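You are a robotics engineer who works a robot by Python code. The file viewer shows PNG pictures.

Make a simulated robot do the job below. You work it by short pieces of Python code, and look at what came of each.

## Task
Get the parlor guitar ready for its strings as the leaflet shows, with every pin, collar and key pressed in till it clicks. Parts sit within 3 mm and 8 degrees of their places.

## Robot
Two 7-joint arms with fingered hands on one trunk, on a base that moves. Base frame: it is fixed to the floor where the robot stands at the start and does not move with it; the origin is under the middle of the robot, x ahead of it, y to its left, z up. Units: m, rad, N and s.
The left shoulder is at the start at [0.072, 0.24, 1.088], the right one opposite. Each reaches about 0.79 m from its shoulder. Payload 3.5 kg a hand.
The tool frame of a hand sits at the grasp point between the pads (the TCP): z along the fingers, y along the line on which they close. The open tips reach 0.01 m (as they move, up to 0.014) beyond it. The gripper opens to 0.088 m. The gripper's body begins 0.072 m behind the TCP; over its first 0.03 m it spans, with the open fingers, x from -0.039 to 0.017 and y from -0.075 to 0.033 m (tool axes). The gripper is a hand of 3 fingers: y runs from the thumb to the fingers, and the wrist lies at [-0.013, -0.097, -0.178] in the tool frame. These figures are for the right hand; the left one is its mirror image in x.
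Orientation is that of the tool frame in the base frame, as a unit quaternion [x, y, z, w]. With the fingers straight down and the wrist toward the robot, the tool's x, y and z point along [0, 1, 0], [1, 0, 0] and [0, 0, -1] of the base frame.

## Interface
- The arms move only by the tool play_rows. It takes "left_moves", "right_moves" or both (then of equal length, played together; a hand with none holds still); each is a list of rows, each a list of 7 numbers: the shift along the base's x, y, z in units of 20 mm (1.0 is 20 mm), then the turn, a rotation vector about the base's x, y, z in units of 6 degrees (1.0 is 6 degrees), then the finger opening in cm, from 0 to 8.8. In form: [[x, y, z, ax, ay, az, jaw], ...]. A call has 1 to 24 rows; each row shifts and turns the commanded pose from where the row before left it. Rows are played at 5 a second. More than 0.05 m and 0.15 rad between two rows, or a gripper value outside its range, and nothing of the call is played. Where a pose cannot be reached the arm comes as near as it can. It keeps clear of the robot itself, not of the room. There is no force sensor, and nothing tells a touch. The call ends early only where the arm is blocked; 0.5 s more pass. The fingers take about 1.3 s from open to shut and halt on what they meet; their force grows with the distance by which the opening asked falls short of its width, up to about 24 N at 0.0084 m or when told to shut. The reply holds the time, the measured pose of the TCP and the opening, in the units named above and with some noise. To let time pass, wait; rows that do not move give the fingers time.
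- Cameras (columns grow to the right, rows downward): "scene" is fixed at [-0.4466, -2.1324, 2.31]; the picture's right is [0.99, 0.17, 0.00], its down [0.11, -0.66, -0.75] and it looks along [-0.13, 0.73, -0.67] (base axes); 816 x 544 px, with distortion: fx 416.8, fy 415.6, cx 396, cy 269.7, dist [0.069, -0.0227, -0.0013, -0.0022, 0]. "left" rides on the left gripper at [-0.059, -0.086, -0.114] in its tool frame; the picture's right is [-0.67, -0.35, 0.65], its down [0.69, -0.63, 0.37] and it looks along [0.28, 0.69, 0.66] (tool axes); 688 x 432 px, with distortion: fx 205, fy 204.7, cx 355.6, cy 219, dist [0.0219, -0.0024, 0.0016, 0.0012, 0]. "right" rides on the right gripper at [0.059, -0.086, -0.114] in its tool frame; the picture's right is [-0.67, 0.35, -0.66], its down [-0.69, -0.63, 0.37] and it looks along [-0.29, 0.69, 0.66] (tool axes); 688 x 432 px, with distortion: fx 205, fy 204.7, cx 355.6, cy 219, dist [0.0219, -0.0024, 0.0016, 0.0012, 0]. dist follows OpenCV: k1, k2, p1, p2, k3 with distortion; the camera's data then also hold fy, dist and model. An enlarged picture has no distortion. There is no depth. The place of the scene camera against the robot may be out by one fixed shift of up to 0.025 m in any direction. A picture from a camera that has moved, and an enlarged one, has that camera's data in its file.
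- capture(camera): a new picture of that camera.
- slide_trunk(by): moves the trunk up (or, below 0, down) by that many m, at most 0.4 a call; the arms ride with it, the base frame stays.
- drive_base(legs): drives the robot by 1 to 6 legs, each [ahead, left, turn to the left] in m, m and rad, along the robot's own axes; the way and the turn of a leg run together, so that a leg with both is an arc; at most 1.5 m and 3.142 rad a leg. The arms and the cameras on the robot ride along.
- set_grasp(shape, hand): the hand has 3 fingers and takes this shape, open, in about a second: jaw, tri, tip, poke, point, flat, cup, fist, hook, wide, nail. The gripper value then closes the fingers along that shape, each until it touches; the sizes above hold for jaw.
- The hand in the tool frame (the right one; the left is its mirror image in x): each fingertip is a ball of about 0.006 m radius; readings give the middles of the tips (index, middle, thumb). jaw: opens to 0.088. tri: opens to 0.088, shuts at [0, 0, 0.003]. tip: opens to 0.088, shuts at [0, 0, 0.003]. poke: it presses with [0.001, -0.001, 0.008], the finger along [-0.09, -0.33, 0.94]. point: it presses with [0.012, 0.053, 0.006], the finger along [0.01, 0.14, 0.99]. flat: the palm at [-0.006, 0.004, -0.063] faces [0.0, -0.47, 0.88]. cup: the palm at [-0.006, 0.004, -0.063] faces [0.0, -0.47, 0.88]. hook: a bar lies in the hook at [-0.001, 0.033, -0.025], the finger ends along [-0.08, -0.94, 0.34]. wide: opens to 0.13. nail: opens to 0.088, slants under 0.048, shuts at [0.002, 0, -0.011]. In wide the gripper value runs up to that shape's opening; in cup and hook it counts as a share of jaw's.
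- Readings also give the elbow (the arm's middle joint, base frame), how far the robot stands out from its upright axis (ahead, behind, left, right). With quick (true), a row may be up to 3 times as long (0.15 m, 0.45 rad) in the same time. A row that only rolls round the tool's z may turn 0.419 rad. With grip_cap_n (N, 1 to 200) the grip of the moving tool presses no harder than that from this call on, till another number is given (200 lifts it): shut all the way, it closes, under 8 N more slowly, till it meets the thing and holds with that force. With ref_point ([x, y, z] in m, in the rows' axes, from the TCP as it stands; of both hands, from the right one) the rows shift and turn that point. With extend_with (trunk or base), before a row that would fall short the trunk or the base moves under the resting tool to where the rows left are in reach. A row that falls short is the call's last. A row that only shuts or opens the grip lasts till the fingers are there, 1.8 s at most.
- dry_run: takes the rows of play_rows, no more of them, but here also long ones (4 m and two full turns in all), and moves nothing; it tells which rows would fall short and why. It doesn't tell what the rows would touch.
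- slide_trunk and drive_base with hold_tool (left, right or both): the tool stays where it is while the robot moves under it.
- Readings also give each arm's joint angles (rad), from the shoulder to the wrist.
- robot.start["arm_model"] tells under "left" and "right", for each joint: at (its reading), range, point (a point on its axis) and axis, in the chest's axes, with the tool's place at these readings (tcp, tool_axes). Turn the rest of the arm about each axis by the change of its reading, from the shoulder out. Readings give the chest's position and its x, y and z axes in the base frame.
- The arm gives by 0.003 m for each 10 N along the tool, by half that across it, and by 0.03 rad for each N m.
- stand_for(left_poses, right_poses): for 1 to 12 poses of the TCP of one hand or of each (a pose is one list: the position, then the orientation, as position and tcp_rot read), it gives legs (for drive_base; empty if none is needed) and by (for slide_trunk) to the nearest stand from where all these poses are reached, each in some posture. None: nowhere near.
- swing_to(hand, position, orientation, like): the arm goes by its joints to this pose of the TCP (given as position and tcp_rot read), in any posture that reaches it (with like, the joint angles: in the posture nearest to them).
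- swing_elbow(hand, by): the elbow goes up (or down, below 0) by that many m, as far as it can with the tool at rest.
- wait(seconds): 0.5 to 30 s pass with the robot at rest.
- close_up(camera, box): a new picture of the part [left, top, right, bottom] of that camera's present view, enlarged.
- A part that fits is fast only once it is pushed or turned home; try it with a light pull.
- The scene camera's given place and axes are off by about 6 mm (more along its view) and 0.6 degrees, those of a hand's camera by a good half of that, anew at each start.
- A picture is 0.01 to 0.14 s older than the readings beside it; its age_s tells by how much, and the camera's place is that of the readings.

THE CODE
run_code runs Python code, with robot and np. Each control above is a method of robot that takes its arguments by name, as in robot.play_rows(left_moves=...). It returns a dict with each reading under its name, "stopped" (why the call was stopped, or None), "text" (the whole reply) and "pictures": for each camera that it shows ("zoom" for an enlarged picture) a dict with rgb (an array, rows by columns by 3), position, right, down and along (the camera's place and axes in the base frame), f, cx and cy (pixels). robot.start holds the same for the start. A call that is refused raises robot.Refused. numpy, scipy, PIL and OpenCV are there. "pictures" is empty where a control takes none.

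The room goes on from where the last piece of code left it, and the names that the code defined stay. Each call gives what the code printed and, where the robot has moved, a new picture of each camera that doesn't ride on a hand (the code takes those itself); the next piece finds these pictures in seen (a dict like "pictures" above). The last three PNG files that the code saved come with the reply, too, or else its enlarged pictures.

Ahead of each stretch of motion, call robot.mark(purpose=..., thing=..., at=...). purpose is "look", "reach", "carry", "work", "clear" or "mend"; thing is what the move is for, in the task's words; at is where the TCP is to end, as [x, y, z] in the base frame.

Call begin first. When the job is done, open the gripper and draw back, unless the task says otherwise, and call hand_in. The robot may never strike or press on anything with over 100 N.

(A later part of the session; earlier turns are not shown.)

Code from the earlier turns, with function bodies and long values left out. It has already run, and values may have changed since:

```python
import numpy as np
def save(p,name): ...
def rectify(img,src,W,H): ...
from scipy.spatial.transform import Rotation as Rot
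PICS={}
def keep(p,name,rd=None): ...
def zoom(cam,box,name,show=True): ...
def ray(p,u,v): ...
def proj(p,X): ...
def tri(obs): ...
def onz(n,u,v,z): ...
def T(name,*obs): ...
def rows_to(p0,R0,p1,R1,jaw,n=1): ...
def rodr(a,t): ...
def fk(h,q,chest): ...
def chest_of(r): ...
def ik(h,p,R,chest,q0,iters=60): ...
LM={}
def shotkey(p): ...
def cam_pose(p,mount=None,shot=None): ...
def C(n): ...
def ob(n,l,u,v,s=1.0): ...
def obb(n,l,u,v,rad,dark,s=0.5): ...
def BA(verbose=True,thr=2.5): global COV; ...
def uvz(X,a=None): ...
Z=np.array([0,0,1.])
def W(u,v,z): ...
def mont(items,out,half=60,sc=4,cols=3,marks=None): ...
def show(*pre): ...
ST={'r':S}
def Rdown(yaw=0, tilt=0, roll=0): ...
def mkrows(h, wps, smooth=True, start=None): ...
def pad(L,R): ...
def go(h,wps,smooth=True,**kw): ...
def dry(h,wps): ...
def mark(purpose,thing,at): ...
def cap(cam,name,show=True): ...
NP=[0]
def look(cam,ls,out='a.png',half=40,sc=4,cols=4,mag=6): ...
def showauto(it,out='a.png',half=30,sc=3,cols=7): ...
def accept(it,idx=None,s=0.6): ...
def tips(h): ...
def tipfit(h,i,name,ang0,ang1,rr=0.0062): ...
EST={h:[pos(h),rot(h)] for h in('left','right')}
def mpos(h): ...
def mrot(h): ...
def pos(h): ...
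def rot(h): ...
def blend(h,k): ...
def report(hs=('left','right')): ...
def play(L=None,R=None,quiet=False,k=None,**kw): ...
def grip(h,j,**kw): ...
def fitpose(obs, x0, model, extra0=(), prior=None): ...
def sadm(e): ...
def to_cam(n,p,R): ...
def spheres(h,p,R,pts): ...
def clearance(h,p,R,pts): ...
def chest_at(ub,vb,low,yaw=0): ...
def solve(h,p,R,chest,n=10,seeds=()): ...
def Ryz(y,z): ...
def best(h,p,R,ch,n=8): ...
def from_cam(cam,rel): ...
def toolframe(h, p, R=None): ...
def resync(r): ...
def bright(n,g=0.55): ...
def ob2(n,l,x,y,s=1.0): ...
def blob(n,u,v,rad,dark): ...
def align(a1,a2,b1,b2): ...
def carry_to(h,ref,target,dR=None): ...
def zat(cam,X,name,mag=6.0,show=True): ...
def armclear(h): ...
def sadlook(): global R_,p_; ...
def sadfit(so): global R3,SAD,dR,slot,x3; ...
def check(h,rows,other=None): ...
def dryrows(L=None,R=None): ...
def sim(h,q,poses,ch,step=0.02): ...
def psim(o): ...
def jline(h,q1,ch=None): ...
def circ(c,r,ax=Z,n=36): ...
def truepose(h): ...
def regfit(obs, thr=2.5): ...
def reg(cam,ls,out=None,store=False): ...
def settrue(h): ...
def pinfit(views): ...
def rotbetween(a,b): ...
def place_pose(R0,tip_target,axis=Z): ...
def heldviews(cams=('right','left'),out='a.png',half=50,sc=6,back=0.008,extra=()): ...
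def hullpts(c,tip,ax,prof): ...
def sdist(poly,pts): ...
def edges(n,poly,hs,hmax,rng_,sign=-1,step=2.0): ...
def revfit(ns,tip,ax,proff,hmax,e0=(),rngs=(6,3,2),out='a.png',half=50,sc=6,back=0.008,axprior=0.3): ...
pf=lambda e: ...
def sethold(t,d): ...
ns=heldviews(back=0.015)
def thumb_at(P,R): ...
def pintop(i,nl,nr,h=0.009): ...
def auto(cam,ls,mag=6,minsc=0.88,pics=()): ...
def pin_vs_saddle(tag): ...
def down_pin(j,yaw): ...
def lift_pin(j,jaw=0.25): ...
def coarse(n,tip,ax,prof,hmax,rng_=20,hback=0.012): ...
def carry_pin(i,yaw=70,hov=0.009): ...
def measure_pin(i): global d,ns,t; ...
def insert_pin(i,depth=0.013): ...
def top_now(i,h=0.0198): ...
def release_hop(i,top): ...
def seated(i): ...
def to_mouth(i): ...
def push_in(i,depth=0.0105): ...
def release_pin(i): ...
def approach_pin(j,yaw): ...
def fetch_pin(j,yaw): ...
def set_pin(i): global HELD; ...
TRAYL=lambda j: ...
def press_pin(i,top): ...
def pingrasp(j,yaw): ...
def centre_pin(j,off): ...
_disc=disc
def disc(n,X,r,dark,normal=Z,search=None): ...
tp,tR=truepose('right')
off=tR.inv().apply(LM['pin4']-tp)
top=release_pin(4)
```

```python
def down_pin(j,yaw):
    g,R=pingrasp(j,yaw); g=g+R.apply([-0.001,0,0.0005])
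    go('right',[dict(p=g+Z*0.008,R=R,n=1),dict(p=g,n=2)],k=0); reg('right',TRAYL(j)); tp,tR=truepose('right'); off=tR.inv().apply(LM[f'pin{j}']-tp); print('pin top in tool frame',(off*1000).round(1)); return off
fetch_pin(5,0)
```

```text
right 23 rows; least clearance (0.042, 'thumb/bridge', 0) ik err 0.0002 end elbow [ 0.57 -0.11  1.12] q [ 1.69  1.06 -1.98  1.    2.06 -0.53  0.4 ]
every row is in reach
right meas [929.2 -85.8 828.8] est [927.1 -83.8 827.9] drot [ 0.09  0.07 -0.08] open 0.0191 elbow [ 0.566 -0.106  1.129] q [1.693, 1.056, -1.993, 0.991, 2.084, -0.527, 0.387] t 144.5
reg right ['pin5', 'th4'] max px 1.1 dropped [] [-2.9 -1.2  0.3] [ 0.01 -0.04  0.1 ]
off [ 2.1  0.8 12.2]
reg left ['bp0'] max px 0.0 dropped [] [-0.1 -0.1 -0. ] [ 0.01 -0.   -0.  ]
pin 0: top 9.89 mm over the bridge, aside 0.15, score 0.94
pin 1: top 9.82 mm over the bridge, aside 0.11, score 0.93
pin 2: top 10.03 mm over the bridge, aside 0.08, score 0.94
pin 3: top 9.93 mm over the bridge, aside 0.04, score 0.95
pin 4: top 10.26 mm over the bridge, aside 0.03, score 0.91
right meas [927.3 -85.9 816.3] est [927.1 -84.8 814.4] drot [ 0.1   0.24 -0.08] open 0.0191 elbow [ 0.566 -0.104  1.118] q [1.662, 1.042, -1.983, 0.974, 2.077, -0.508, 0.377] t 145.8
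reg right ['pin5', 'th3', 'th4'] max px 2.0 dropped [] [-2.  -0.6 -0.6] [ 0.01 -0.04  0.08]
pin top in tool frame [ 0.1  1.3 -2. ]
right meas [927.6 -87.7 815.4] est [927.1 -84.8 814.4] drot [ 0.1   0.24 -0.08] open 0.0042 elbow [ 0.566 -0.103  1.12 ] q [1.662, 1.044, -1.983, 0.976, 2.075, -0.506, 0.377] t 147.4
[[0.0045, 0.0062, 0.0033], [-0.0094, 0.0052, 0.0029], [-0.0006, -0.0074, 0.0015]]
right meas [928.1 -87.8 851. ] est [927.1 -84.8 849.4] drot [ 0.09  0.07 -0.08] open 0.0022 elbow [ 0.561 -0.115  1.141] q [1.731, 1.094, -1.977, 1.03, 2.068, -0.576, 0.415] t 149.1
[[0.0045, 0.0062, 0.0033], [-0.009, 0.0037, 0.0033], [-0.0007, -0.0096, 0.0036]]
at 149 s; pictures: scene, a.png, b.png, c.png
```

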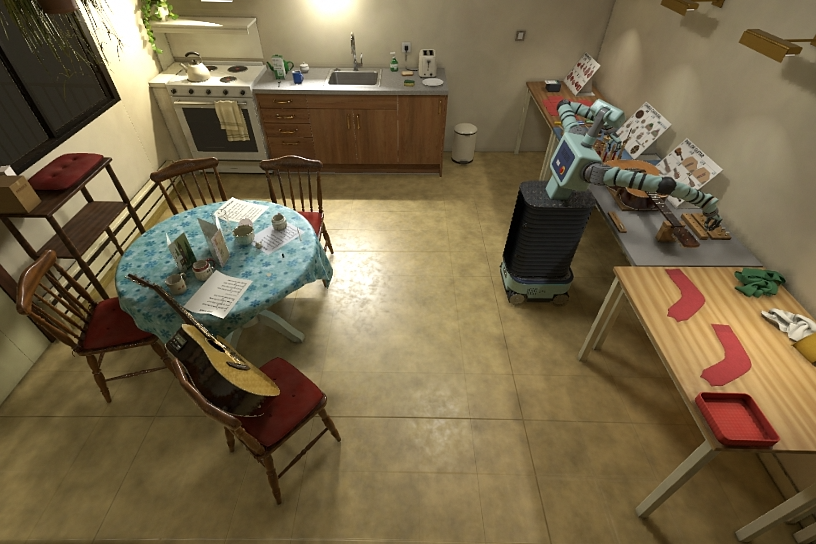

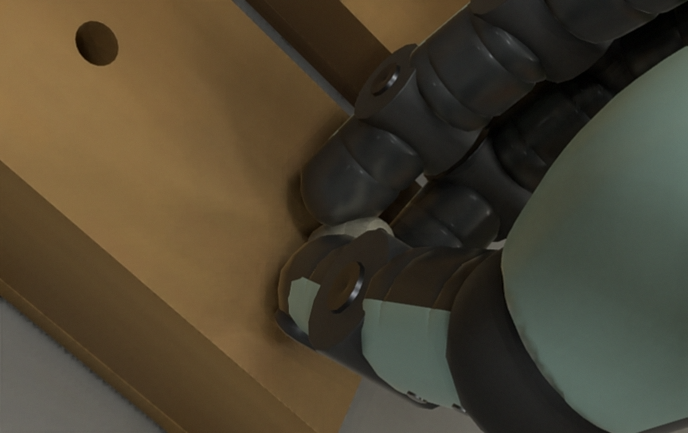

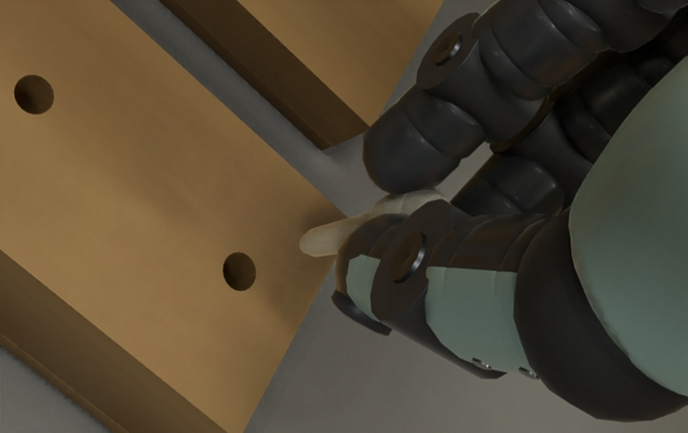

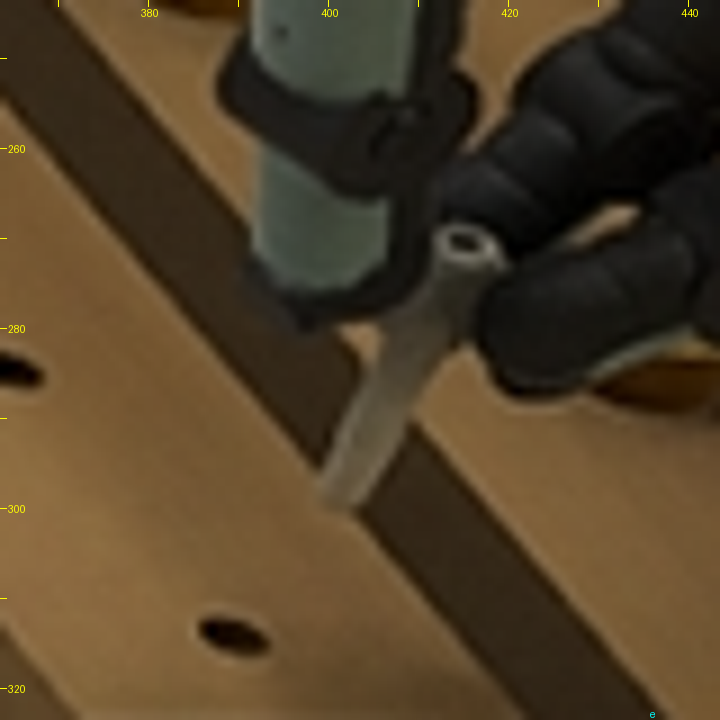

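```python
HELD=dict(tip=np.array([-0.001,0.004,0.0268]),ax=np.array([0.02,-0.10,-1.]))
LM.pop('bp4',None)
def pinheights(nr,nl,ks):
    for k in ks:
        o=[]
        for cam,n0 in(('right',nr),('left',nl)):
            X=LM[f'bh{k}']+Z*0.0097; n=n0; uv=proj(C(n),X)[0]
            if not(60<uv[0]<620 and 60<uv[1]<370): NP[0]+=1;n=f'{cam[0]}{NP[0]}';zat(cam,X,n,6,False)
            b=disc(n,X,0.00155,True,search=10); o.append((n,b))
        if all(b and b[2]>0.8 for n,b in o):
            Y,e=tri([(C(n),*b[:2]) for n,b in o]); print('pin',k,'top rel hole',(uvz(Y-LM[f'bh{k}'])*1000).round(2),e); 
            if k>0: LM[f'bp{k}']=Y
        else: print('pin',k,'not seen',o)
if carry_pin(5,hov=0.008):
    measure_pin(5); pinheights(*ns,range(5)); save(PICS[ns[0]],'b.png'); save(PICS[ns[1]],'c.png')
```

```text
right 22 rows; least clearance (0.062, 'thumb/bridge', 21) ik err 0.0001 end elbow [0.6  0.16 1.17] q [ 2.04  0.21 -1.63  0.98  2.32 -0.99  0.15]
every row is in reach
right meas [755.6 488.3 941.9] est [757.1 488.4 940.4] drot [-0.29 -0.01 -0.14] open 0.0001 elbow [0.597 0.161 1.175] q [2.075, 0.23, -1.642, 1.019, 2.328, -0.983, 0.164] t 153.9
['r229', 'l230']
reg right ['bh5', 'bp0', 'bp1', 'bp2', 'bp3'] max px 1.5 dropped [] [-0.2 -0.2  0.5] [ 0.07 -0.   -0.08]
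reg left ['bp0', 'bp1', 'bp2', 'bp3'] max px 0.6 dropped [] [-0.7 -0.4 -0.2] [ 0.02 -0.04 -0.01]
coarse [0.2, 0.2]
edge fit: n [53, 66] median res 0.13 extra []
tip rel hole [1.46 1.23 9.25] axis [-0.044 -0.1    0.994]
{'tip': array([-0.0034,  0.0058,  0.0264]), 'ax': array([ 0.0246, -0.2111, -0.9771])}
pin 0 top rel hole [ 0.01 -0.12  9.81] [0.0, 0.0]
pin 1 top rel hole [ 0.02 -0.07  9.79] [0.0, 0.0]
pin 2 top rel hole [-0.07 -0.16 10.04] [0.1, 0.1]
pin 3 top rel hole [0.03 0.01 9.86] [0.0, 0.0]
pin 4 top rel hole [ 0.04 -0.08 10.07] [0.0, 0.0]
at 154 s; pictures: scene, a.png, b.png, c.png
```

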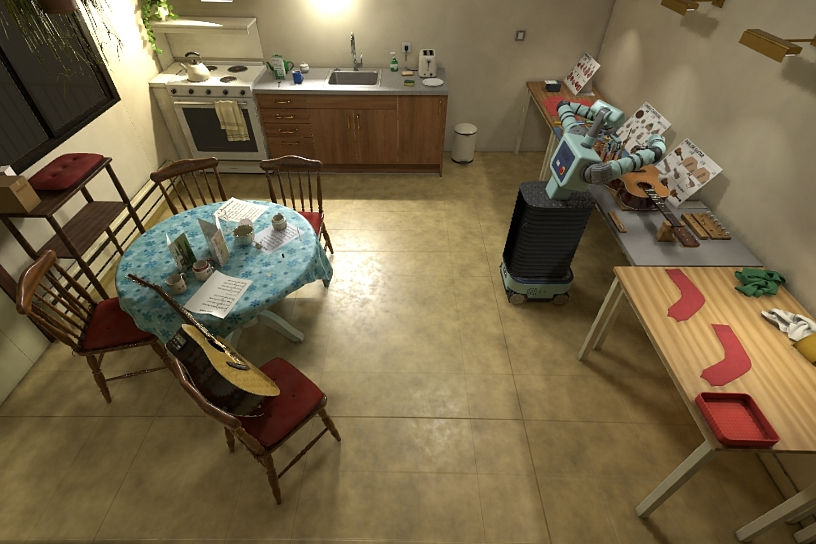

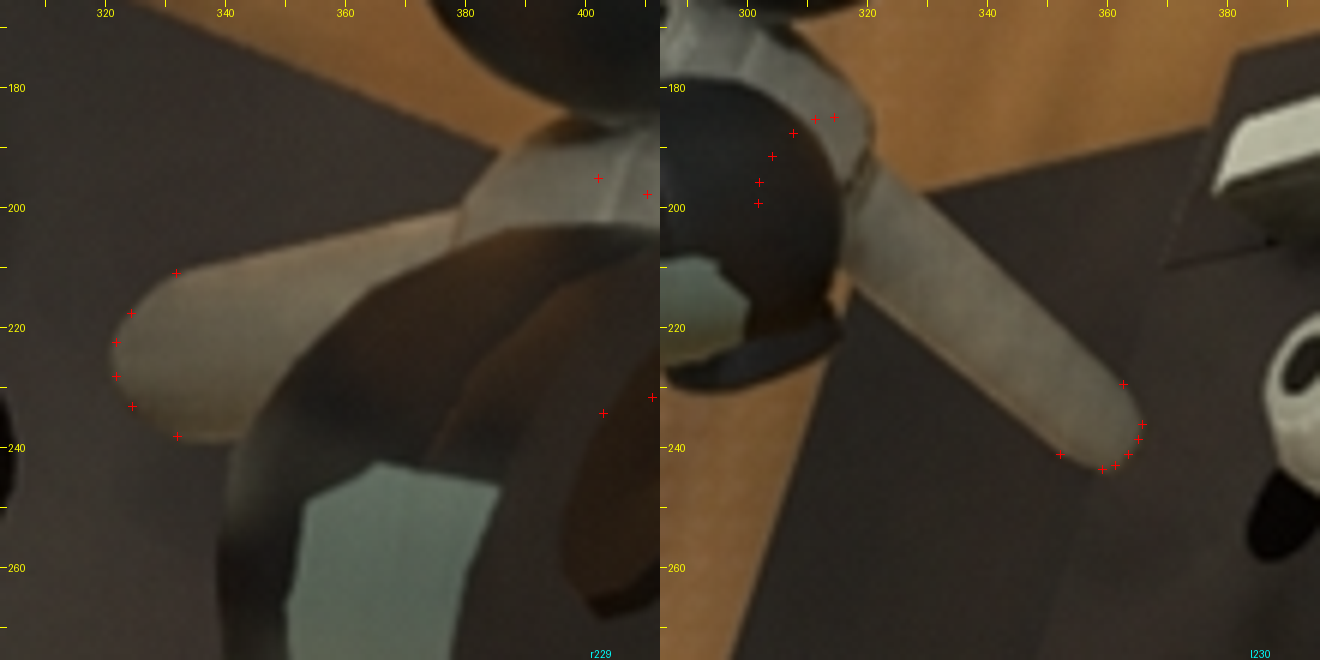

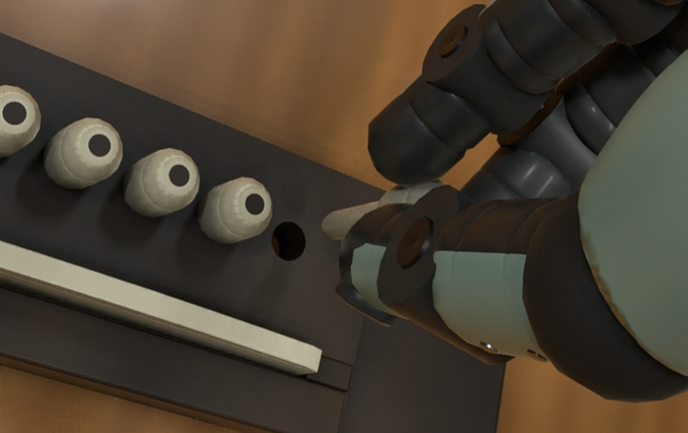

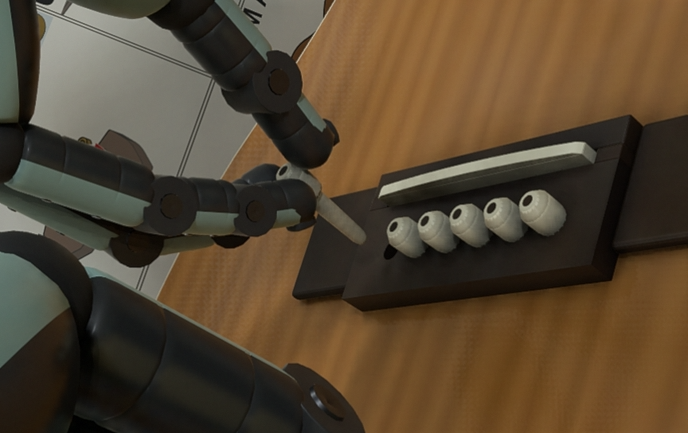

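```python
p,R=place_pose(rot('right'),LM['bh5']+Z*0.0015)
Rr=mkrows('right',[dict(p=p,R=R,n=3),dict(d=-Z*0.011,n=2)]); check('right',Rr)
if dryrows(R=Rr):
    e=to_mouth(5)
    if e<0.0022: push_in(5)
```

```text
right 6 rows; least clearance (0.044, 'knuckle/bridge', 5) ik err 0.0002 end elbow [0.59 0.19 1.15] q [ 2.05  0.1  -1.65  0.81  2.41 -1.15  0.14]
every row is in reach
right meas [757.2 488.2 932.7] est [755.3 490.3 934. ] drot [-0.03  0.17 -0.13] open 0.0001 elbow [0.593 0.189 1.161] q [2.066, 0.124, -1.632, 0.833, 2.416, -1.171, 0.154] t 155.7
['r234', 'l235']
reg right ['bp0', 'bp1', 'bp2', 'bp3', 'bp4'] max px 1.1 dropped [] [0.8 0.  0.3] [ 0.03  0.02 -0.06]
reg left ['bp0', 'bp1', 'bp2', 'bp3', 'bp4'] max px 0.4 dropped [] [-0.6 -0.4 -0.3] [ 0.01 -0.04 -0.02]
coarse [1.0, 1.0]
edge fit: n [52, 62] median res 0.15 extra []
tip rel hole [ 0.8  -1.18  0.36] axis [ 0.008 -0.014  1.   ]
{'tip': array([-0.0015,  0.0057,  0.0266]), 'ax': array([ 0.0142, -0.2219, -0.975 ])}
right meas [755.9 489.  922.9] est [757.4 489.5 922.1] drot [-0.01  0.04 -0.06] open 0.0001 elbow [0.594 0.189 1.158] q [2.051, 0.119, -1.637, 0.841, 2.396, -1.15, 0.155] t 157.2
at 157 s; pictures: scene, a.png, b.png, c.png
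```

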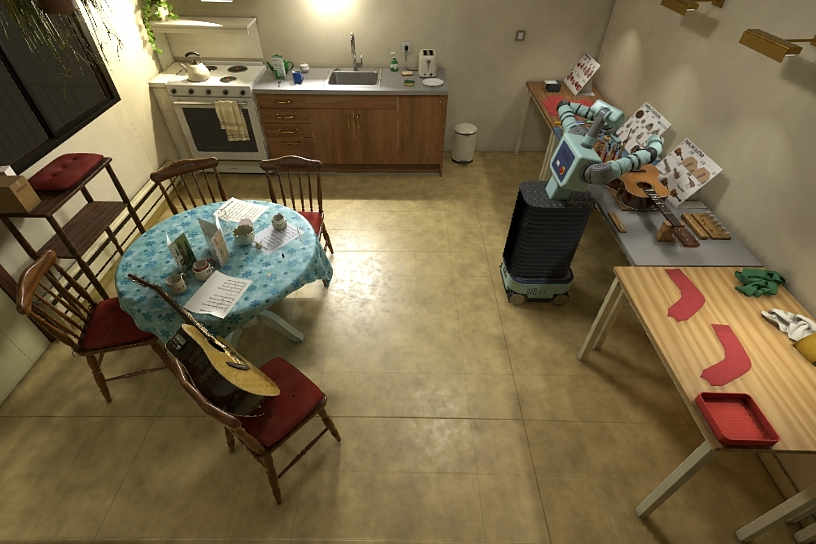

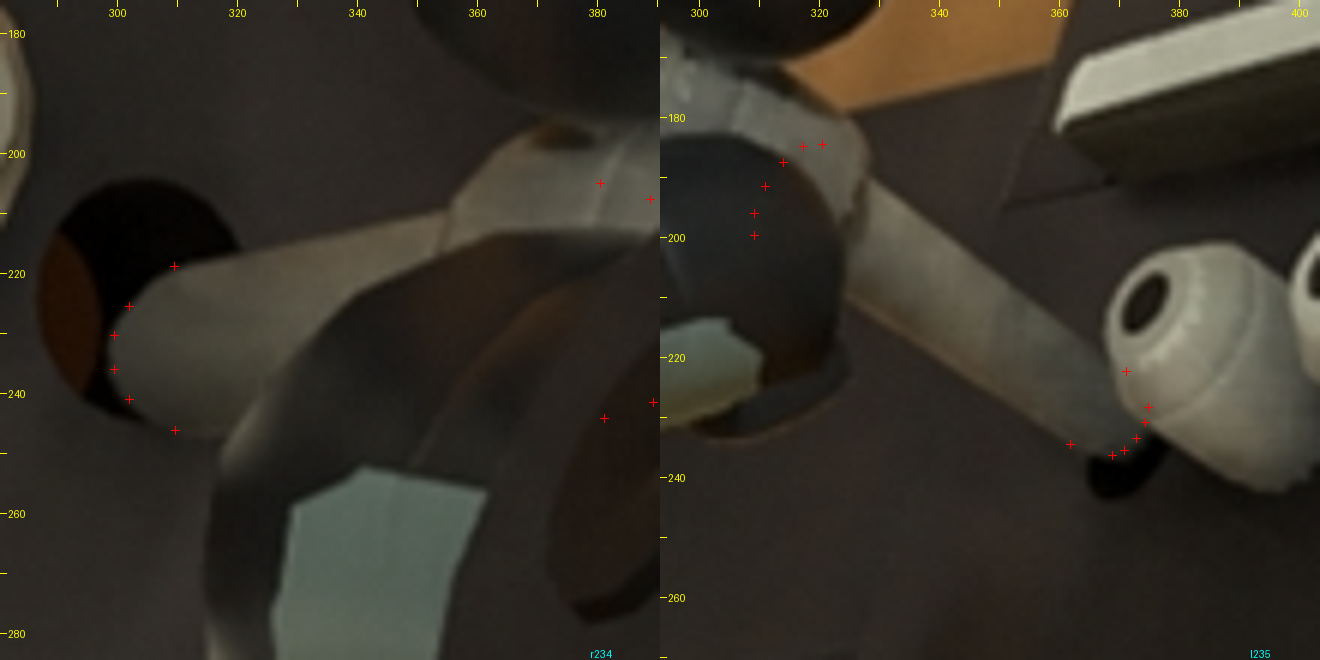

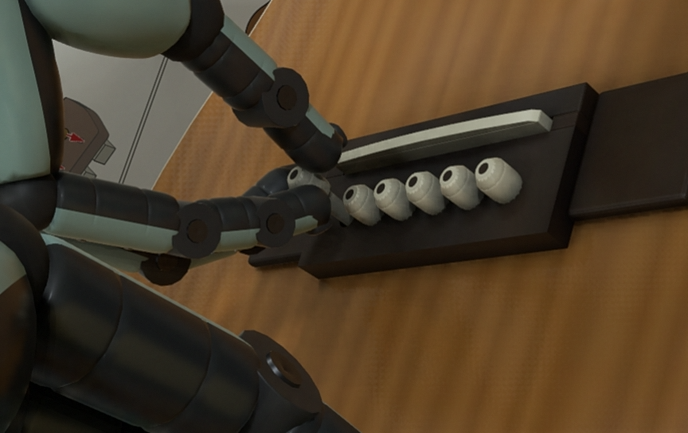

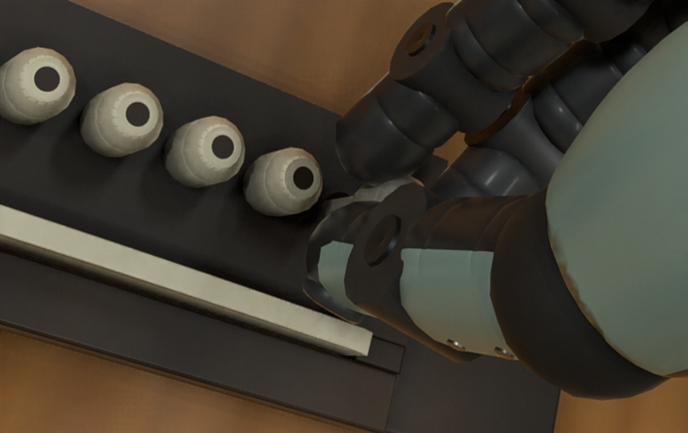

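```python
top=release_pin(5)
if top is not None: press_pin(5,top)
```

```text
right meas [755.2 489.1 938.9] est [757.4 489.5 937.1] drot [ 0.   -0.    0.05] open 0.0197 elbow [0.607 0.137 1.173] q [2.054, 0.3, -1.651, 1.148, 2.232, -0.806, 0.122] t 159.9
reg left ['bp0', 'bp1', 'bp2', 'bp3', 'bp4'] max px 0.5 dropped [] [-0.4 -0.4 -0.3] [ 0.02 -0.03 -0.02]
left (np.float64(349.452572286129), np.float64(213.3308725953102), 0.8939178586006165)
reg right ['bp0', 'bp1', 'bp2', 'bp3', 'bp4'] max px 1.5 dropped [] [0.4 0.4 1.5] [ 0.03  0.01 -0.07]
right (np.float64(334.1685549914837), np.float64(225.32734966278076), 0.6736176013946533)
at 160 s; pictures: scene, a.png
```

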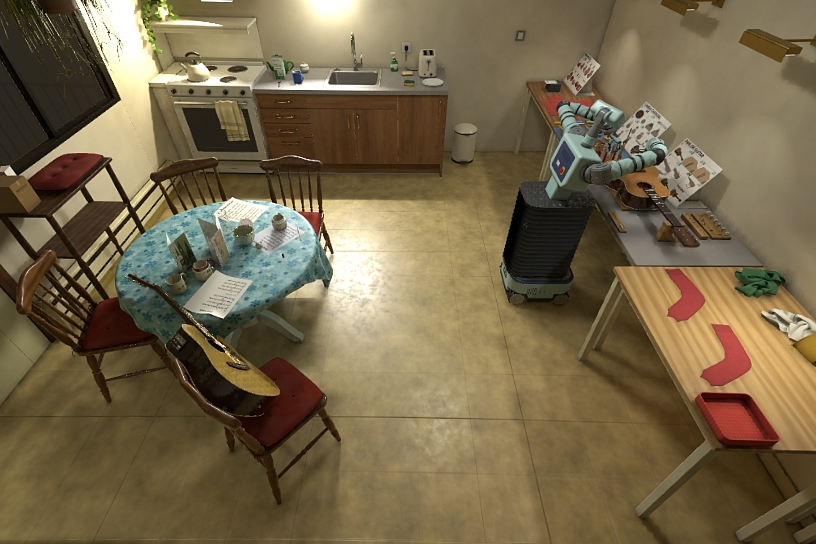

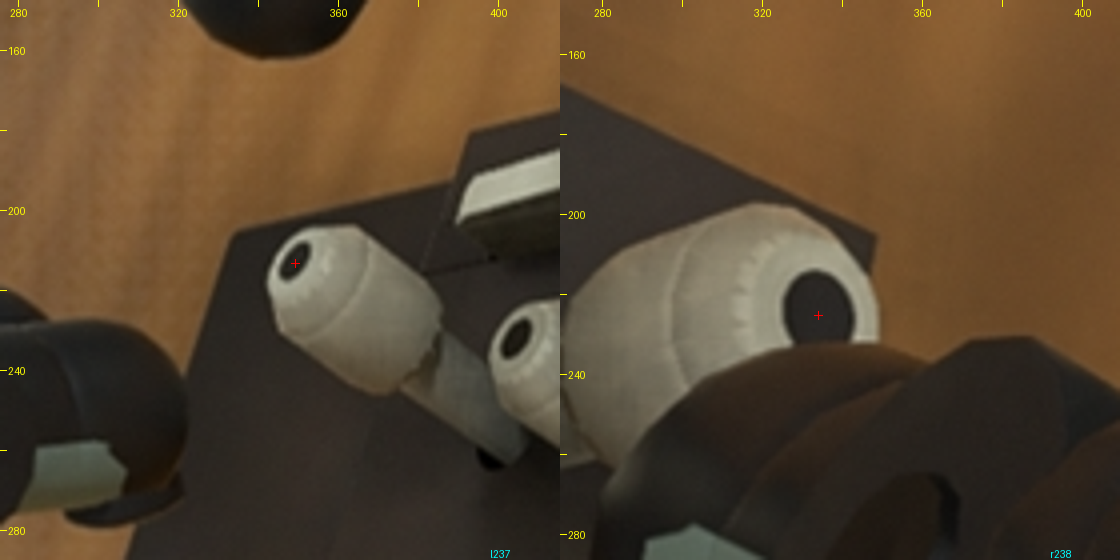

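```python
top,e=tri([(C('l237'),349.45,213.3),(C('r238'),334.2,225.3)]); print((uvz(top-LM['bh5'])*1000).round(2),e)
press_pin(5,top)
```

```text
[-0.65 -1.38 20.51] [0.0, 0.0]
right meas [761.8 503.1 922. ] est [763.6 503.6 917.4] drot [-0.11  0.03  0.05] open 0.0172 elbow [0.606 0.159 1.155] q [2.007, 0.22, -1.63, 1.026, 2.232, -0.831, 0.079] t 161.8
TCP over pressed-home height -0.4
at 162 s; pictures: scene, b.png, c.png
```

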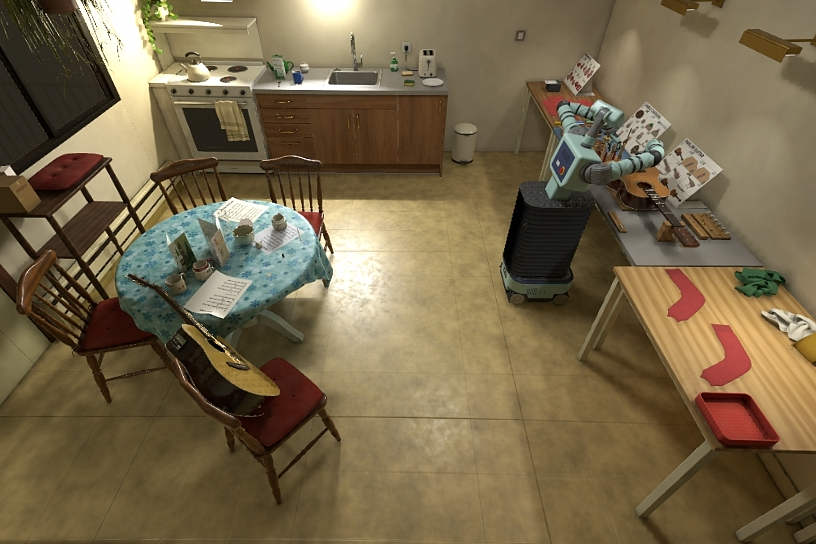

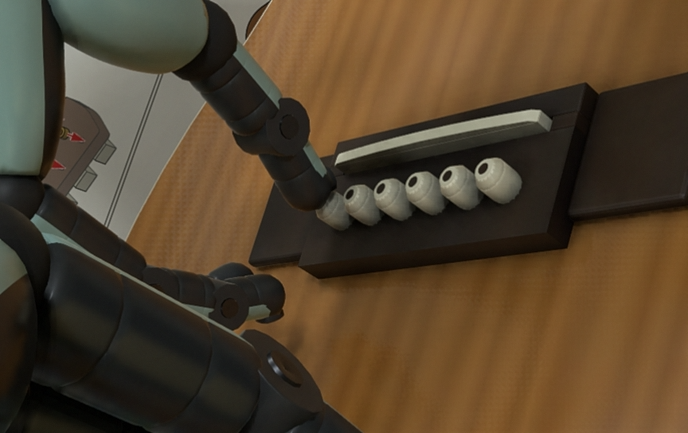

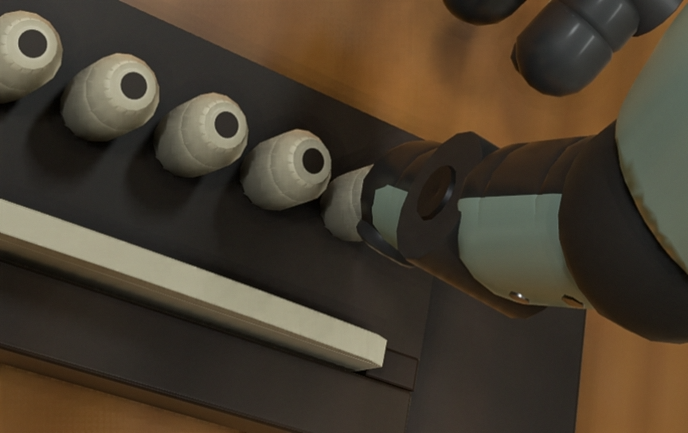

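```python
def heights():
    NP[0]+=1;nr=f'r{NP[0]}';zat('right',LM['bh2']+Z*0.01,nr,6,False);NP[0]+=1;nl=f'l{NP[0]}';zat('left',LM['bh2']+Z*0.01,nl,6,False)
    for cam,n in(('right',nr),('left',nl)):
        it=auto(cam,['bp0','bp1','bp3'],pics=[n]); regfit([(a,l,b) for a,l,b,uv in it])
    pinheights(nr,nl,range(6)); return nr,nl
def repress(i,over):
    R=rot('right'); home=LM[f'bh{i}']+Z*0.0097; q=thumb_at(home,R); mark('work','pin',q)
    go('right',[dict(p=np.r_[pos('right')[:2],q[2]+0.005],n=2),dict(p=q+Z*0.005,n=1),dict(p=q-Z*over,n=3)],k=0)
LM['bp0']=LM['bh0']+W(0,-0.0001,0.0098)
repress(4,0.008)
R=rot('right'); q=thumb_at(LM['bh2']+Z*0.0097,R)
go('right',[dict(p=np.r_[pos('right')[:2],q[2]+0.008],n=2),dict(p=q+Z*0.008,n=2)],k=0)
nr,nl=heights(); save(PICS[nr],'b.png'); save(PICS[nl],'c.png')
```

```text
right meas [750.3 502.9 921.3] est [752.1 503.7 914.3] drot [-0.22  0.05 -0.06] open 0.0192 elbow [0.607 0.155 1.156] q [2.023, 0.236, -1.648, 1.094, 2.194, -0.799, 0.133] t 163.8
right meas [727.8 502.4 930.7] est [729.1 503.8 930.5] drot [ 0.   -0.    0.05] open 0.0179 elbow [0.607 0.147 1.183] q [2.093, 0.284, -1.7, 1.241, 2.157, -0.724, 0.234] t 165.2
reg right ['bp0', 'bp1'] max px 0.1 dropped [] [ 1.3 -0.9  0.5] [ 0.03  0.03 -0.  ]
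reg left ['bp0', 'bp1', 'bp3'] max px 0.2 dropped [] [-0.7 -0.2 -0.1] [ 0.02 -0.04 -0.01]
pin 0 top rel hole [ 0.01 -0.1   9.82] [0.0, 0.0]
pin 1 top rel hole [ 0.02 -0.06  9.75] [0.0, 0.0]
pin 2 not seen [('r240', (np.float64(332.0321469567716), np.float64(227.34176462888718), 0.6920154094696045)), ('l241', (np.float64(348.4832907319069), np.float64(217.4386197924614), 0.9066028594970703))]
pin 3 not seen [('r240', None), ('l241', (np.float64(316.3456703424454), np.float64(224.29429575800896), 0.9379499554634094))]
pin 4 not seen [('r240', None), ('l241', (np.float64(286.2461045086384), np.float64(230.26176741719246), 0.9363523125648499))]
pin 5 not seen [('r240', (np.float64(527.7766951173544), np.float64(312.19784703850746), 0.3128015100955963)), ('l241', (np.float64(256.6001141965389), np.float64(235.503571331501), 0.888627827167511))]
at 165 s; pictures: scene, b.png, c.png
```

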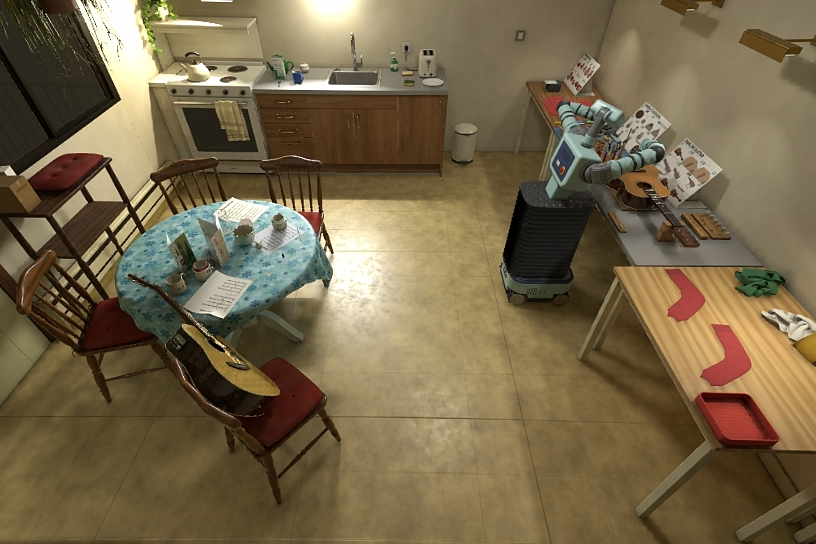

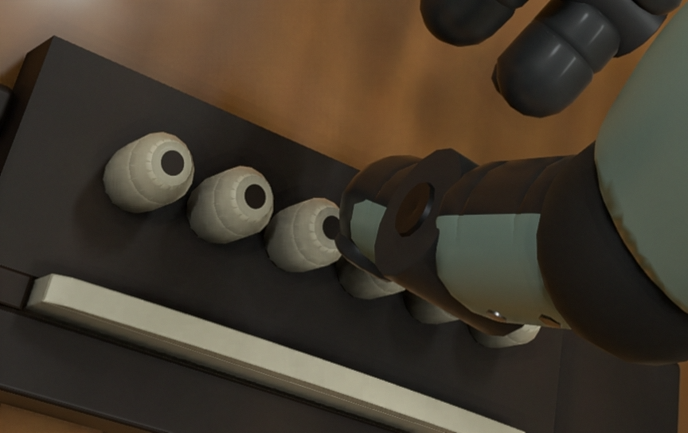

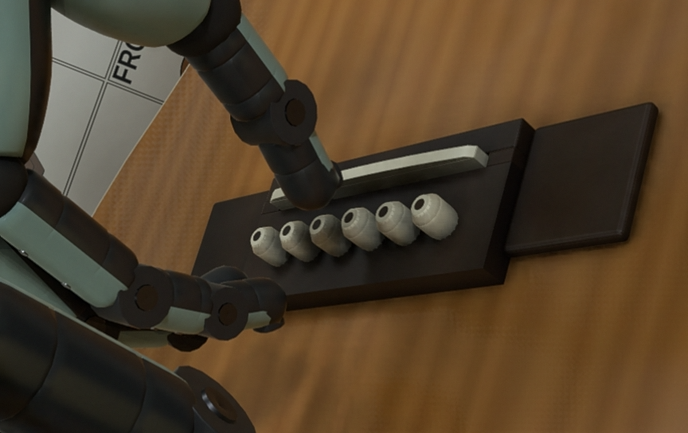

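```python
def lheights(n):
    c=C(n);out=[]
    for k in range(6):
        b=disc(n,LM[f'bh{k}']+Z*0.0098,0.00155,True,search=8)
        if b:
            o,dd=ray(c,*b[:2]); s=np.linalg.lstsq(np.stack([dd,-Z],1),LM[f'bh{k}']-o,rcond=None)[0]; out.append(round(s[1]*1000,2))
    print(n,out)
lheights(nl); lheights('l230'); lheights('l237')
```

```text
l241 [np.float64(9.89), np.float64(9.77), np.float64(9.99), np.float64(9.84), np.float64(9.79), np.float64(9.98)]
l230 [np.float64(9.86), np.float64(9.83), np.float64(10.02), np.float64(9.89), np.float64(10.1)]
l237 [np.float64(9.91), np.float64(9.79), np.float64(10.07), np.float64(9.83), np.float64(10.11), np.float64(8.22)]
at 165 s; pictures: none, as the robot has not moved
```

```python
R=rot('right'); q=thumb_at(LM['bh2']+Z*0.0097,R); mark('work','pin',q)
go('right',[dict(p=q-Z*0.0085,n=4)],k=0)
for i in(5,3,1,0): repress(i,0.0085); print(i,'give',round((mpos('right')-pos('right'))[2]*1000,1))
zat('left',LM['bh2'],'c',6); zat('right',LM['bh0'],'b',6)
```

```text
right meas [727.9 502.1 921.9] est [729.1 503.8 914. ] drot [ 0.   -0.    0.05] open 0.0185 elbow [0.605 0.146 1.176] q [2.068, 0.267, -1.702, 1.222, 2.142, -0.716, 0.227] t 166.4
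right meas [762.1 502.4 920.7] est [763.6 503.6 913.9] drot [-0.11  0.03  0.05] open 0.0192 elbow [0.605 0.159 1.151] q [1.99, 0.22, -1.616, 1.026, 2.21, -0.836, 0.084] t 168.1
5 give 6.8
right meas [739.5 502.1 920.6] est [740.6 503.7 913.9] drot [-0.22  0.05  0.05] open 0.0208 elbow [0.607 0.151 1.169] q [2.042, 0.251, -1.681, 1.157, 2.173, -0.752, 0.173] t 170.0
3 give 6.7
right meas [717.  502.6 920.1] est [717.7 503.9 913.9] drot [-0.22  0.05  0.05] open 0.0198 elbow [0.601 0.144 1.186] q [2.087, 0.279, -1.719, 1.281, 2.103, -0.689, 0.286] t 171.9
1 give 6.2
right meas [704.6 502.3 920.2] est [706.2 504.  914. ] drot [-0.08  0.14 -0.06] open 0.0193 elbow [0.599 0.149 1.196] q [2.128, 0.286, -1.758, 1.333, 2.093, -0.641, 0.325] t 173.7
0 give 6.2
at 174 s; pictures: scene, c.png, b.png
```

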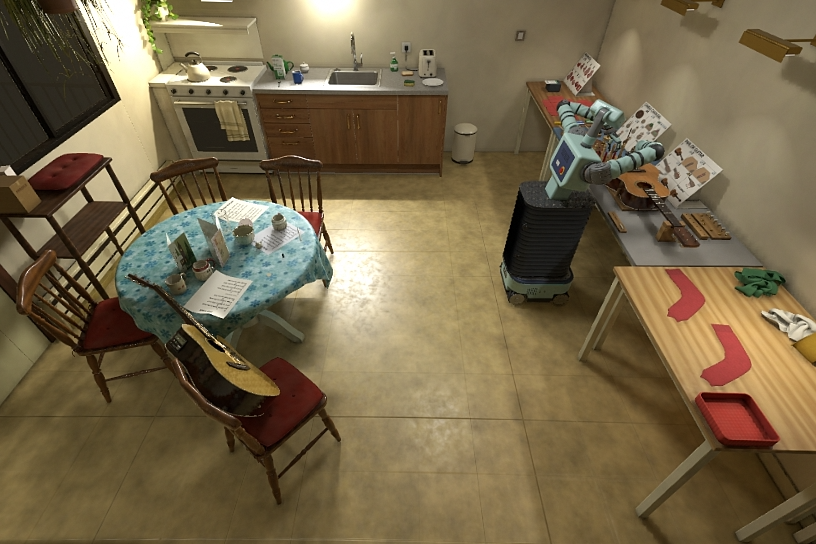

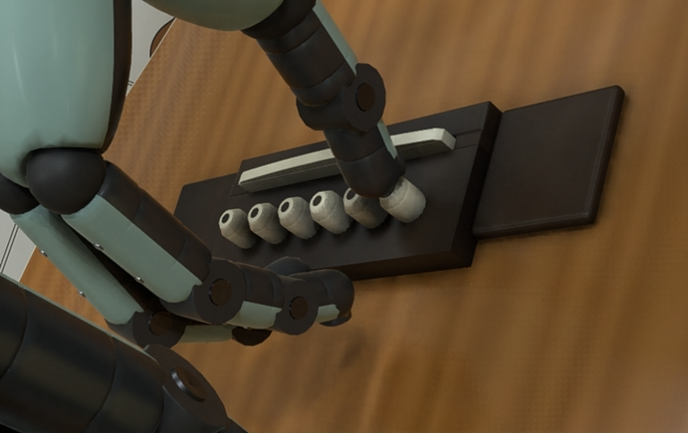

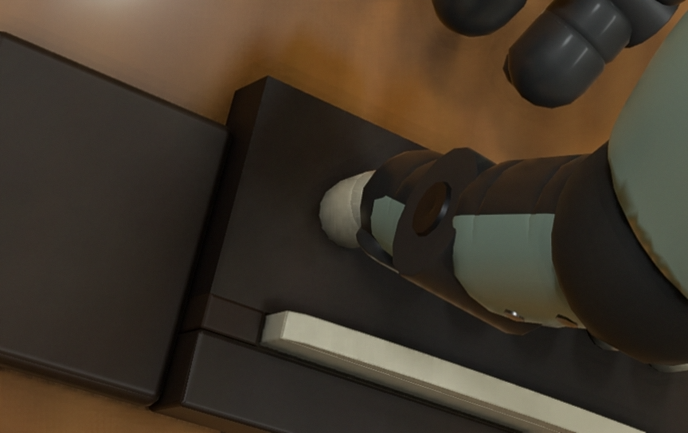

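```python
BA(False)
nutc=(LM['nut_af']+LM['nut_an']+LM['nut_bf']+LM['nut_bn'])/4; nutd=(LM['nut_af']+LM['nut_an']-LM['nut_bf']-LM['nut_bn'])/2; print(uvz(nutc),uvz(nutd)); show('nslot','sslot','st')
EST['right'][0]=pos('right')
Rr=mkrows('right',[dict(d=Z*0.03,v=0.016,jaw=1.8),dict(p=W(0.69,0.42,0.975),R=Rdown(75),jaw=5.4),dict(p=W(0.56,0.07,0.95),R=Rdown(88)),dict(p=nutc+Z*0.06,R=Rdown(90)),dict(p=nutc+Z*0.03,n=3)])
Lr=[[0]*6+[1.6]]*12+mkrows('left',[dict(p=W(0.60,0.53,1.04),R=Rdown(-50)),dict(p=W(0.55,0.25,1.10),R=Rdown(-70))])
check('right',Rr);check('left',Lr)
def mindist(L,R):
    L,R=pad(L,R);r=ST['r'];ch=chest_of(r);st={h:[np.array(r[h+'_joint angles']),pos(h),rot(h)] for h in('left','right')};worst=(9,)
    for i in range(len(L)):
        sp={}
        for h,w in(('left',L[i]),('right',R[i])):
            q,p,Rm=st[h];p=p+0.02*np.array(w[:3]);Rm=Rot.from_rotvec(np.radians(6)*np.array(w[3:6]))*Rm;q,e=ik(h,p,Rm.as_matrix(),ch,q,30);st[h]=[q,p,Rm]
            pp,RR,pts,ax=fk(h,q,ch);sp[h]=spheres(h,pp,RR,pts)+[(pp,0.02,'tip')]
        for a in sp['left']:
            for b in sp['right']:
                dd=np.linalg.norm(a[0]-b[0])-a[1]-b[1]
                if dd<worst[0]:worst=(round(float(dd),3),a[2],b[2],i)
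    print('arms apart',worst)
mindist(Lr,Rr); print(len(Lr),len(Rr)); dryrows(Lr,Rr)
```

```text
[0.5161 0.0087 0.8019] [0.0002 0.044  0.    ]
st1 [536.3 168.3 793.6] [0.6 0.6 1.7]
st2 [497.1 168.6 793.7] [0.6 1.  2. ]
st3 [536.1 -31.7 793.4] [0.7 0.5 1.5]
st4 [496.2 -31.3 793.7] [0.6 0.5 1.5]
sslot_an [514.6 155.3 794.4] [0.5 0.5 1.5]
sslot_bn [514.4  81.7 793.7] [0.5 0.5 1.5]
nslot_an [512.4  31.7 794.3] [0.5 0.5 1.5]
nslot_bn [511.9 -14.3 794.4] [0.6 0.5 1.5]
sslot_bf [519.   81.6 794.1] [0.5 0.5 1.5]
right 21 rows; least clearance (0.04, 'thumb/bridge', 0) ik err 0.0002 end elbow [ 0.34 -0.23  1.18] q [ 1.62  1.95 -1.99  2.36  2.39 -0.76 -1.2 ]
left 23 rows; least clearance (0.057, 'thumb/candle', 11) ik err 0.0001 end elbow [0.53 0.63 1.3 ] q [ 2.39  0.96 -1.43  2.16  2.18 -0.98  0.83]
arms apart (0.079, 'knuckle', 'knuckle', 1)
23 21
every row is in reach
at 174 s; pictures: scene
```

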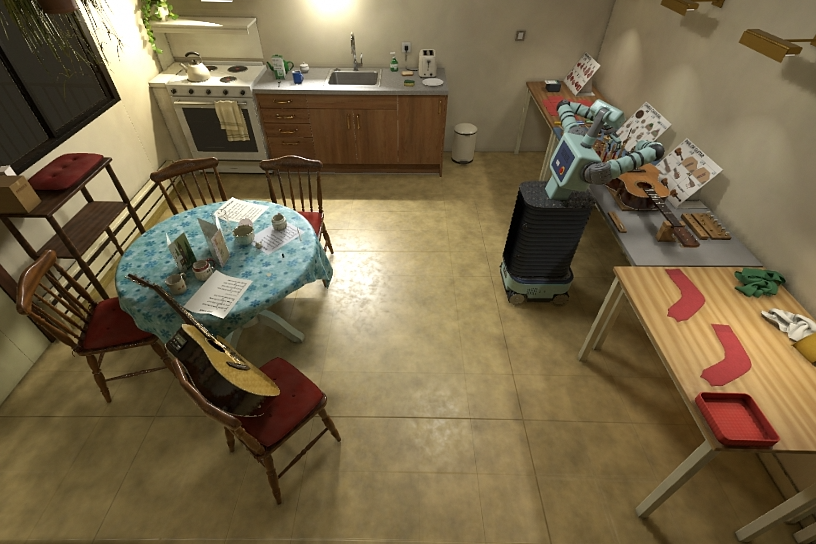

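```python
mark('reach','nut',nutc)
play(R=Rr)
NP[0]+=1;n=f'l{NP[0]}';zat('left',LM['bh2']+Z*0.01,n,6,False); it=auto('left',['bp0','bp1','bp3'],pics=[n]); regfit([(a,l,b) for a,l,b,uv in it]); lheights(n); save(PICS[n],'c.png')
zat('right',nutc+Z*0.01,'b',3)
nm=look('right',['nut_af','nut_an','nut_bf','nut_bn','st3','st4','sslot_bn','nslot_bn'],'a.png')
```

```text
right meas [514.7   6.4 833.3] est [516.1   8.7 831.9] drot [ 0.01  0.11 -0.17] open 0.0527 elbow [ 0.336 -0.225  1.178] q [1.606, 1.965, -1.976, 2.372, 2.4, -0.768, -1.211] t 178.9
reg left ['bp0', 'bp1', 'bp3'] max px 0.6 dropped [] [-1.5 -0.5 -0.2] [ 0.03 -0.07 -0.02]
l242 [np.float64(9.84), np.float64(9.87), np.float64(9.94), np.float64(9.92), np.float64(9.99), np.float64(10.04)]
[('r243', 'nut_af', [343.8, 217.1]), ('r243', 'nut_an', [315.5, 192.5]), ('r244', 'nut_bf', [343.7, 217.9]), ('r244', 'nut_bn', [310.0, 189.2]), ('r245', 'st3', [343.8, 218.6]), ('r244', 'st4', [93.1, 248.0]), ('r246', 'sslot_bn', [344.3, 216.3]), ('r244', 'nslot_bn', [271.0, 200.1])]
at 179 s; pictures: scene, c.png, b.png, a.png
```

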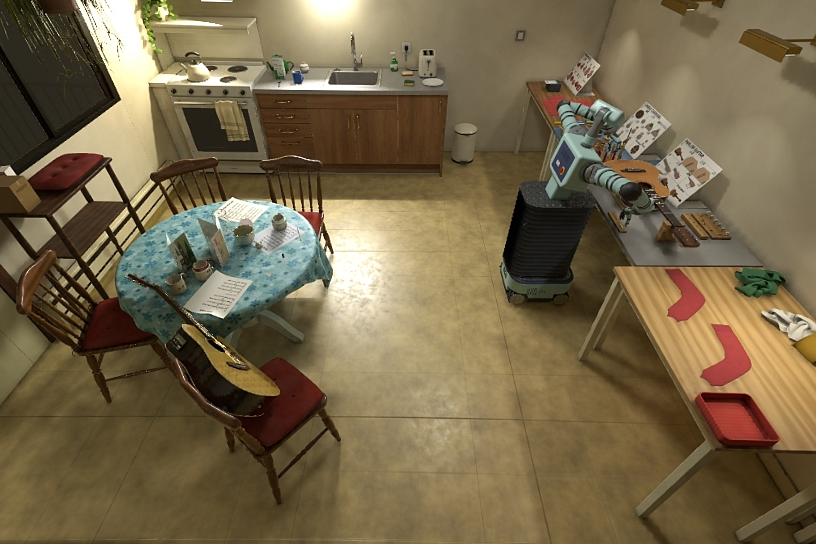

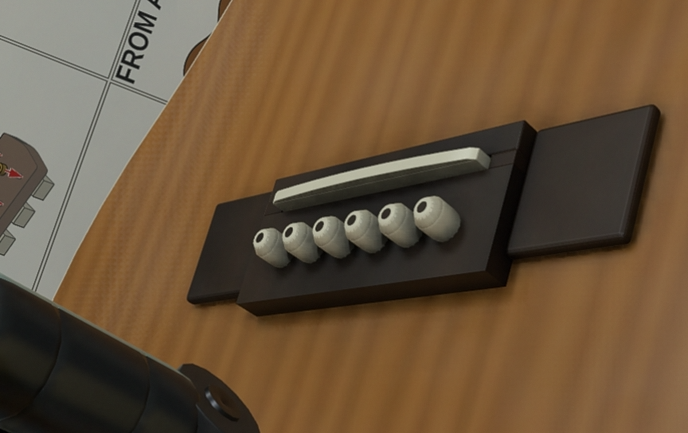

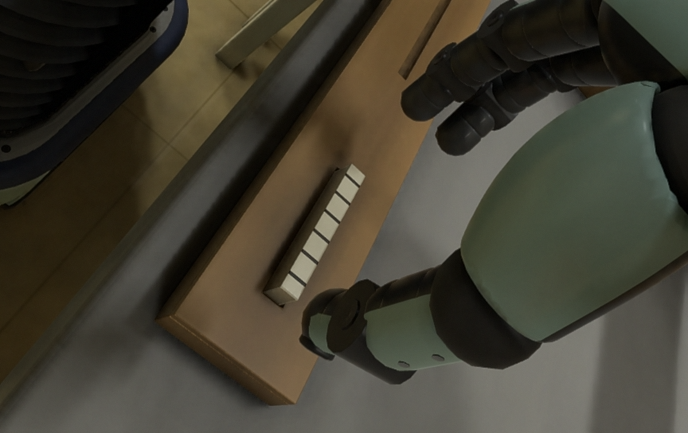

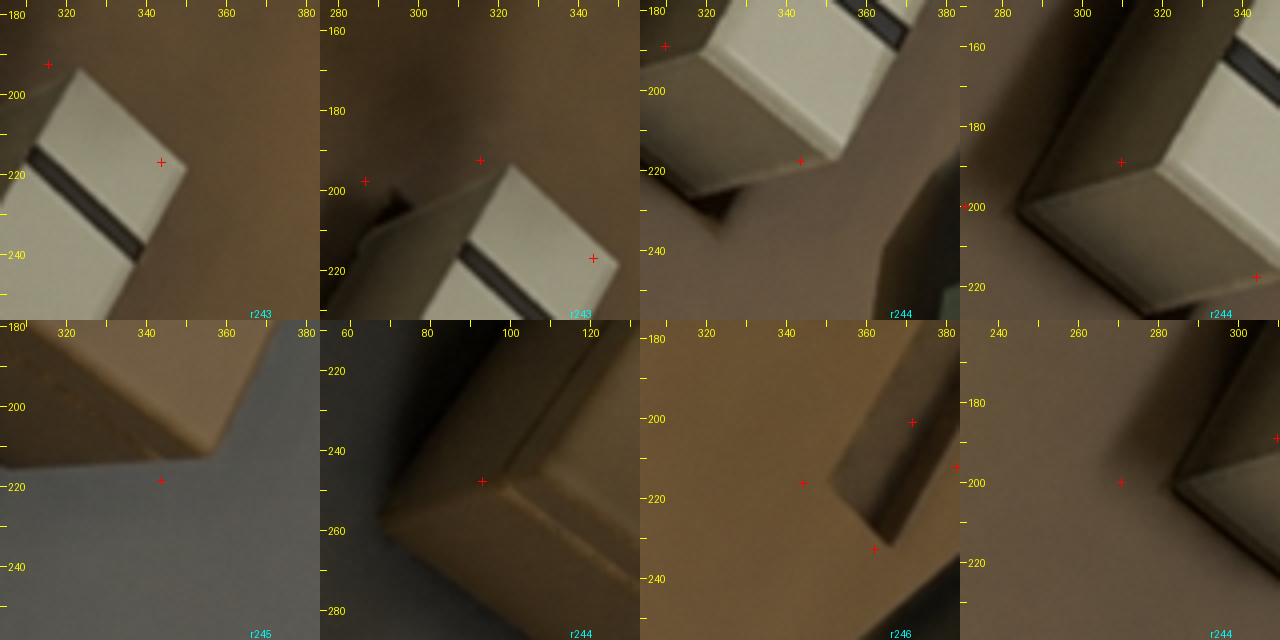

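```python
o=[('r243','nut_af',(350.5,218.3)),('r243','nut_an',(323.5,193.3)),('r244','nut_bf',(353.5,217.3)),('r244','nut_bn',(319,190)),('r245','st3',(356.7,213)),('r246','sslot_bn',(350,215.5)),('r246','sslot_bf',(366.3,232.5))]
for n,l,uv in o: ob(n,l,*uv,2.0 if l.startswith('st') else 1.3)
BA(); nutc=(LM['nut_af']+LM['nut_an']+LM['nut_bf']+LM['nut_bn'])/4; print(uvz(nutc))
e=pos('right'); settrue('right'); print(uvz(pos('right')-e)*1000); EST['right'][0]=0.7*pos('right')+0.3*e
R=Rdown(90); g=nutc-R.apply([0,0.0008,0])-Z*0.0004
go('right',[dict(p=g+Z*0.012,R=R,v=0.012),dict(p=g,n=3)],k=0)
zat('right',nutc,'b',4); nm=look('right',['nut_af','nut_an','sslot_bn','st3'],'a.png'); print(ST['r']['right_fingertips'])
```

```text
n 250 rms px 0.44
left [ 1.1  -1.99  1.41] [-0.461 -0.027  0.385] sd [0.96 0.69 0.98] [0.066 0.058 0.069]
right [-1.45 -1.47 -1.37] [ 0.026  0.571 -0.276] sd [1.01 0.65 0.99] [0.062 0.071 0.06 ]
scene [ 9.4   6.96 10.72] [-0.424 -0.552  0.113] sd [4.48 5.51 5.09] [0.11  0.098 0.077]
[0.5162 0.0088 0.8019]
[-0.917  -1.116   0.1455]
right meas [517.3   9.7 802.8] est [516.2   8.  801.5] drot [0.35 0.09 0.18] open 0.0528 elbow [ 0.362 -0.227  1.168] q [1.536, 1.871, -2.009, 2.325, 2.368, -0.649, -1.3] t 180.6
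[('r247', 'nut_af', [344.6, 217.2]), ('r247', 'nut_an', [314.6, 188.0]), ('r248', 'sslot_bn', [344.6, 216.6]), ('r249', 'st3', [343.9, 218.0])]
[[0.0065, 0.0331, 0.0036], [-0.0102, 0.0332, 0.0032], [0.0001, -0.0337, 0.0019]]
at 181 s; pictures: scene, b.png, a.png
```

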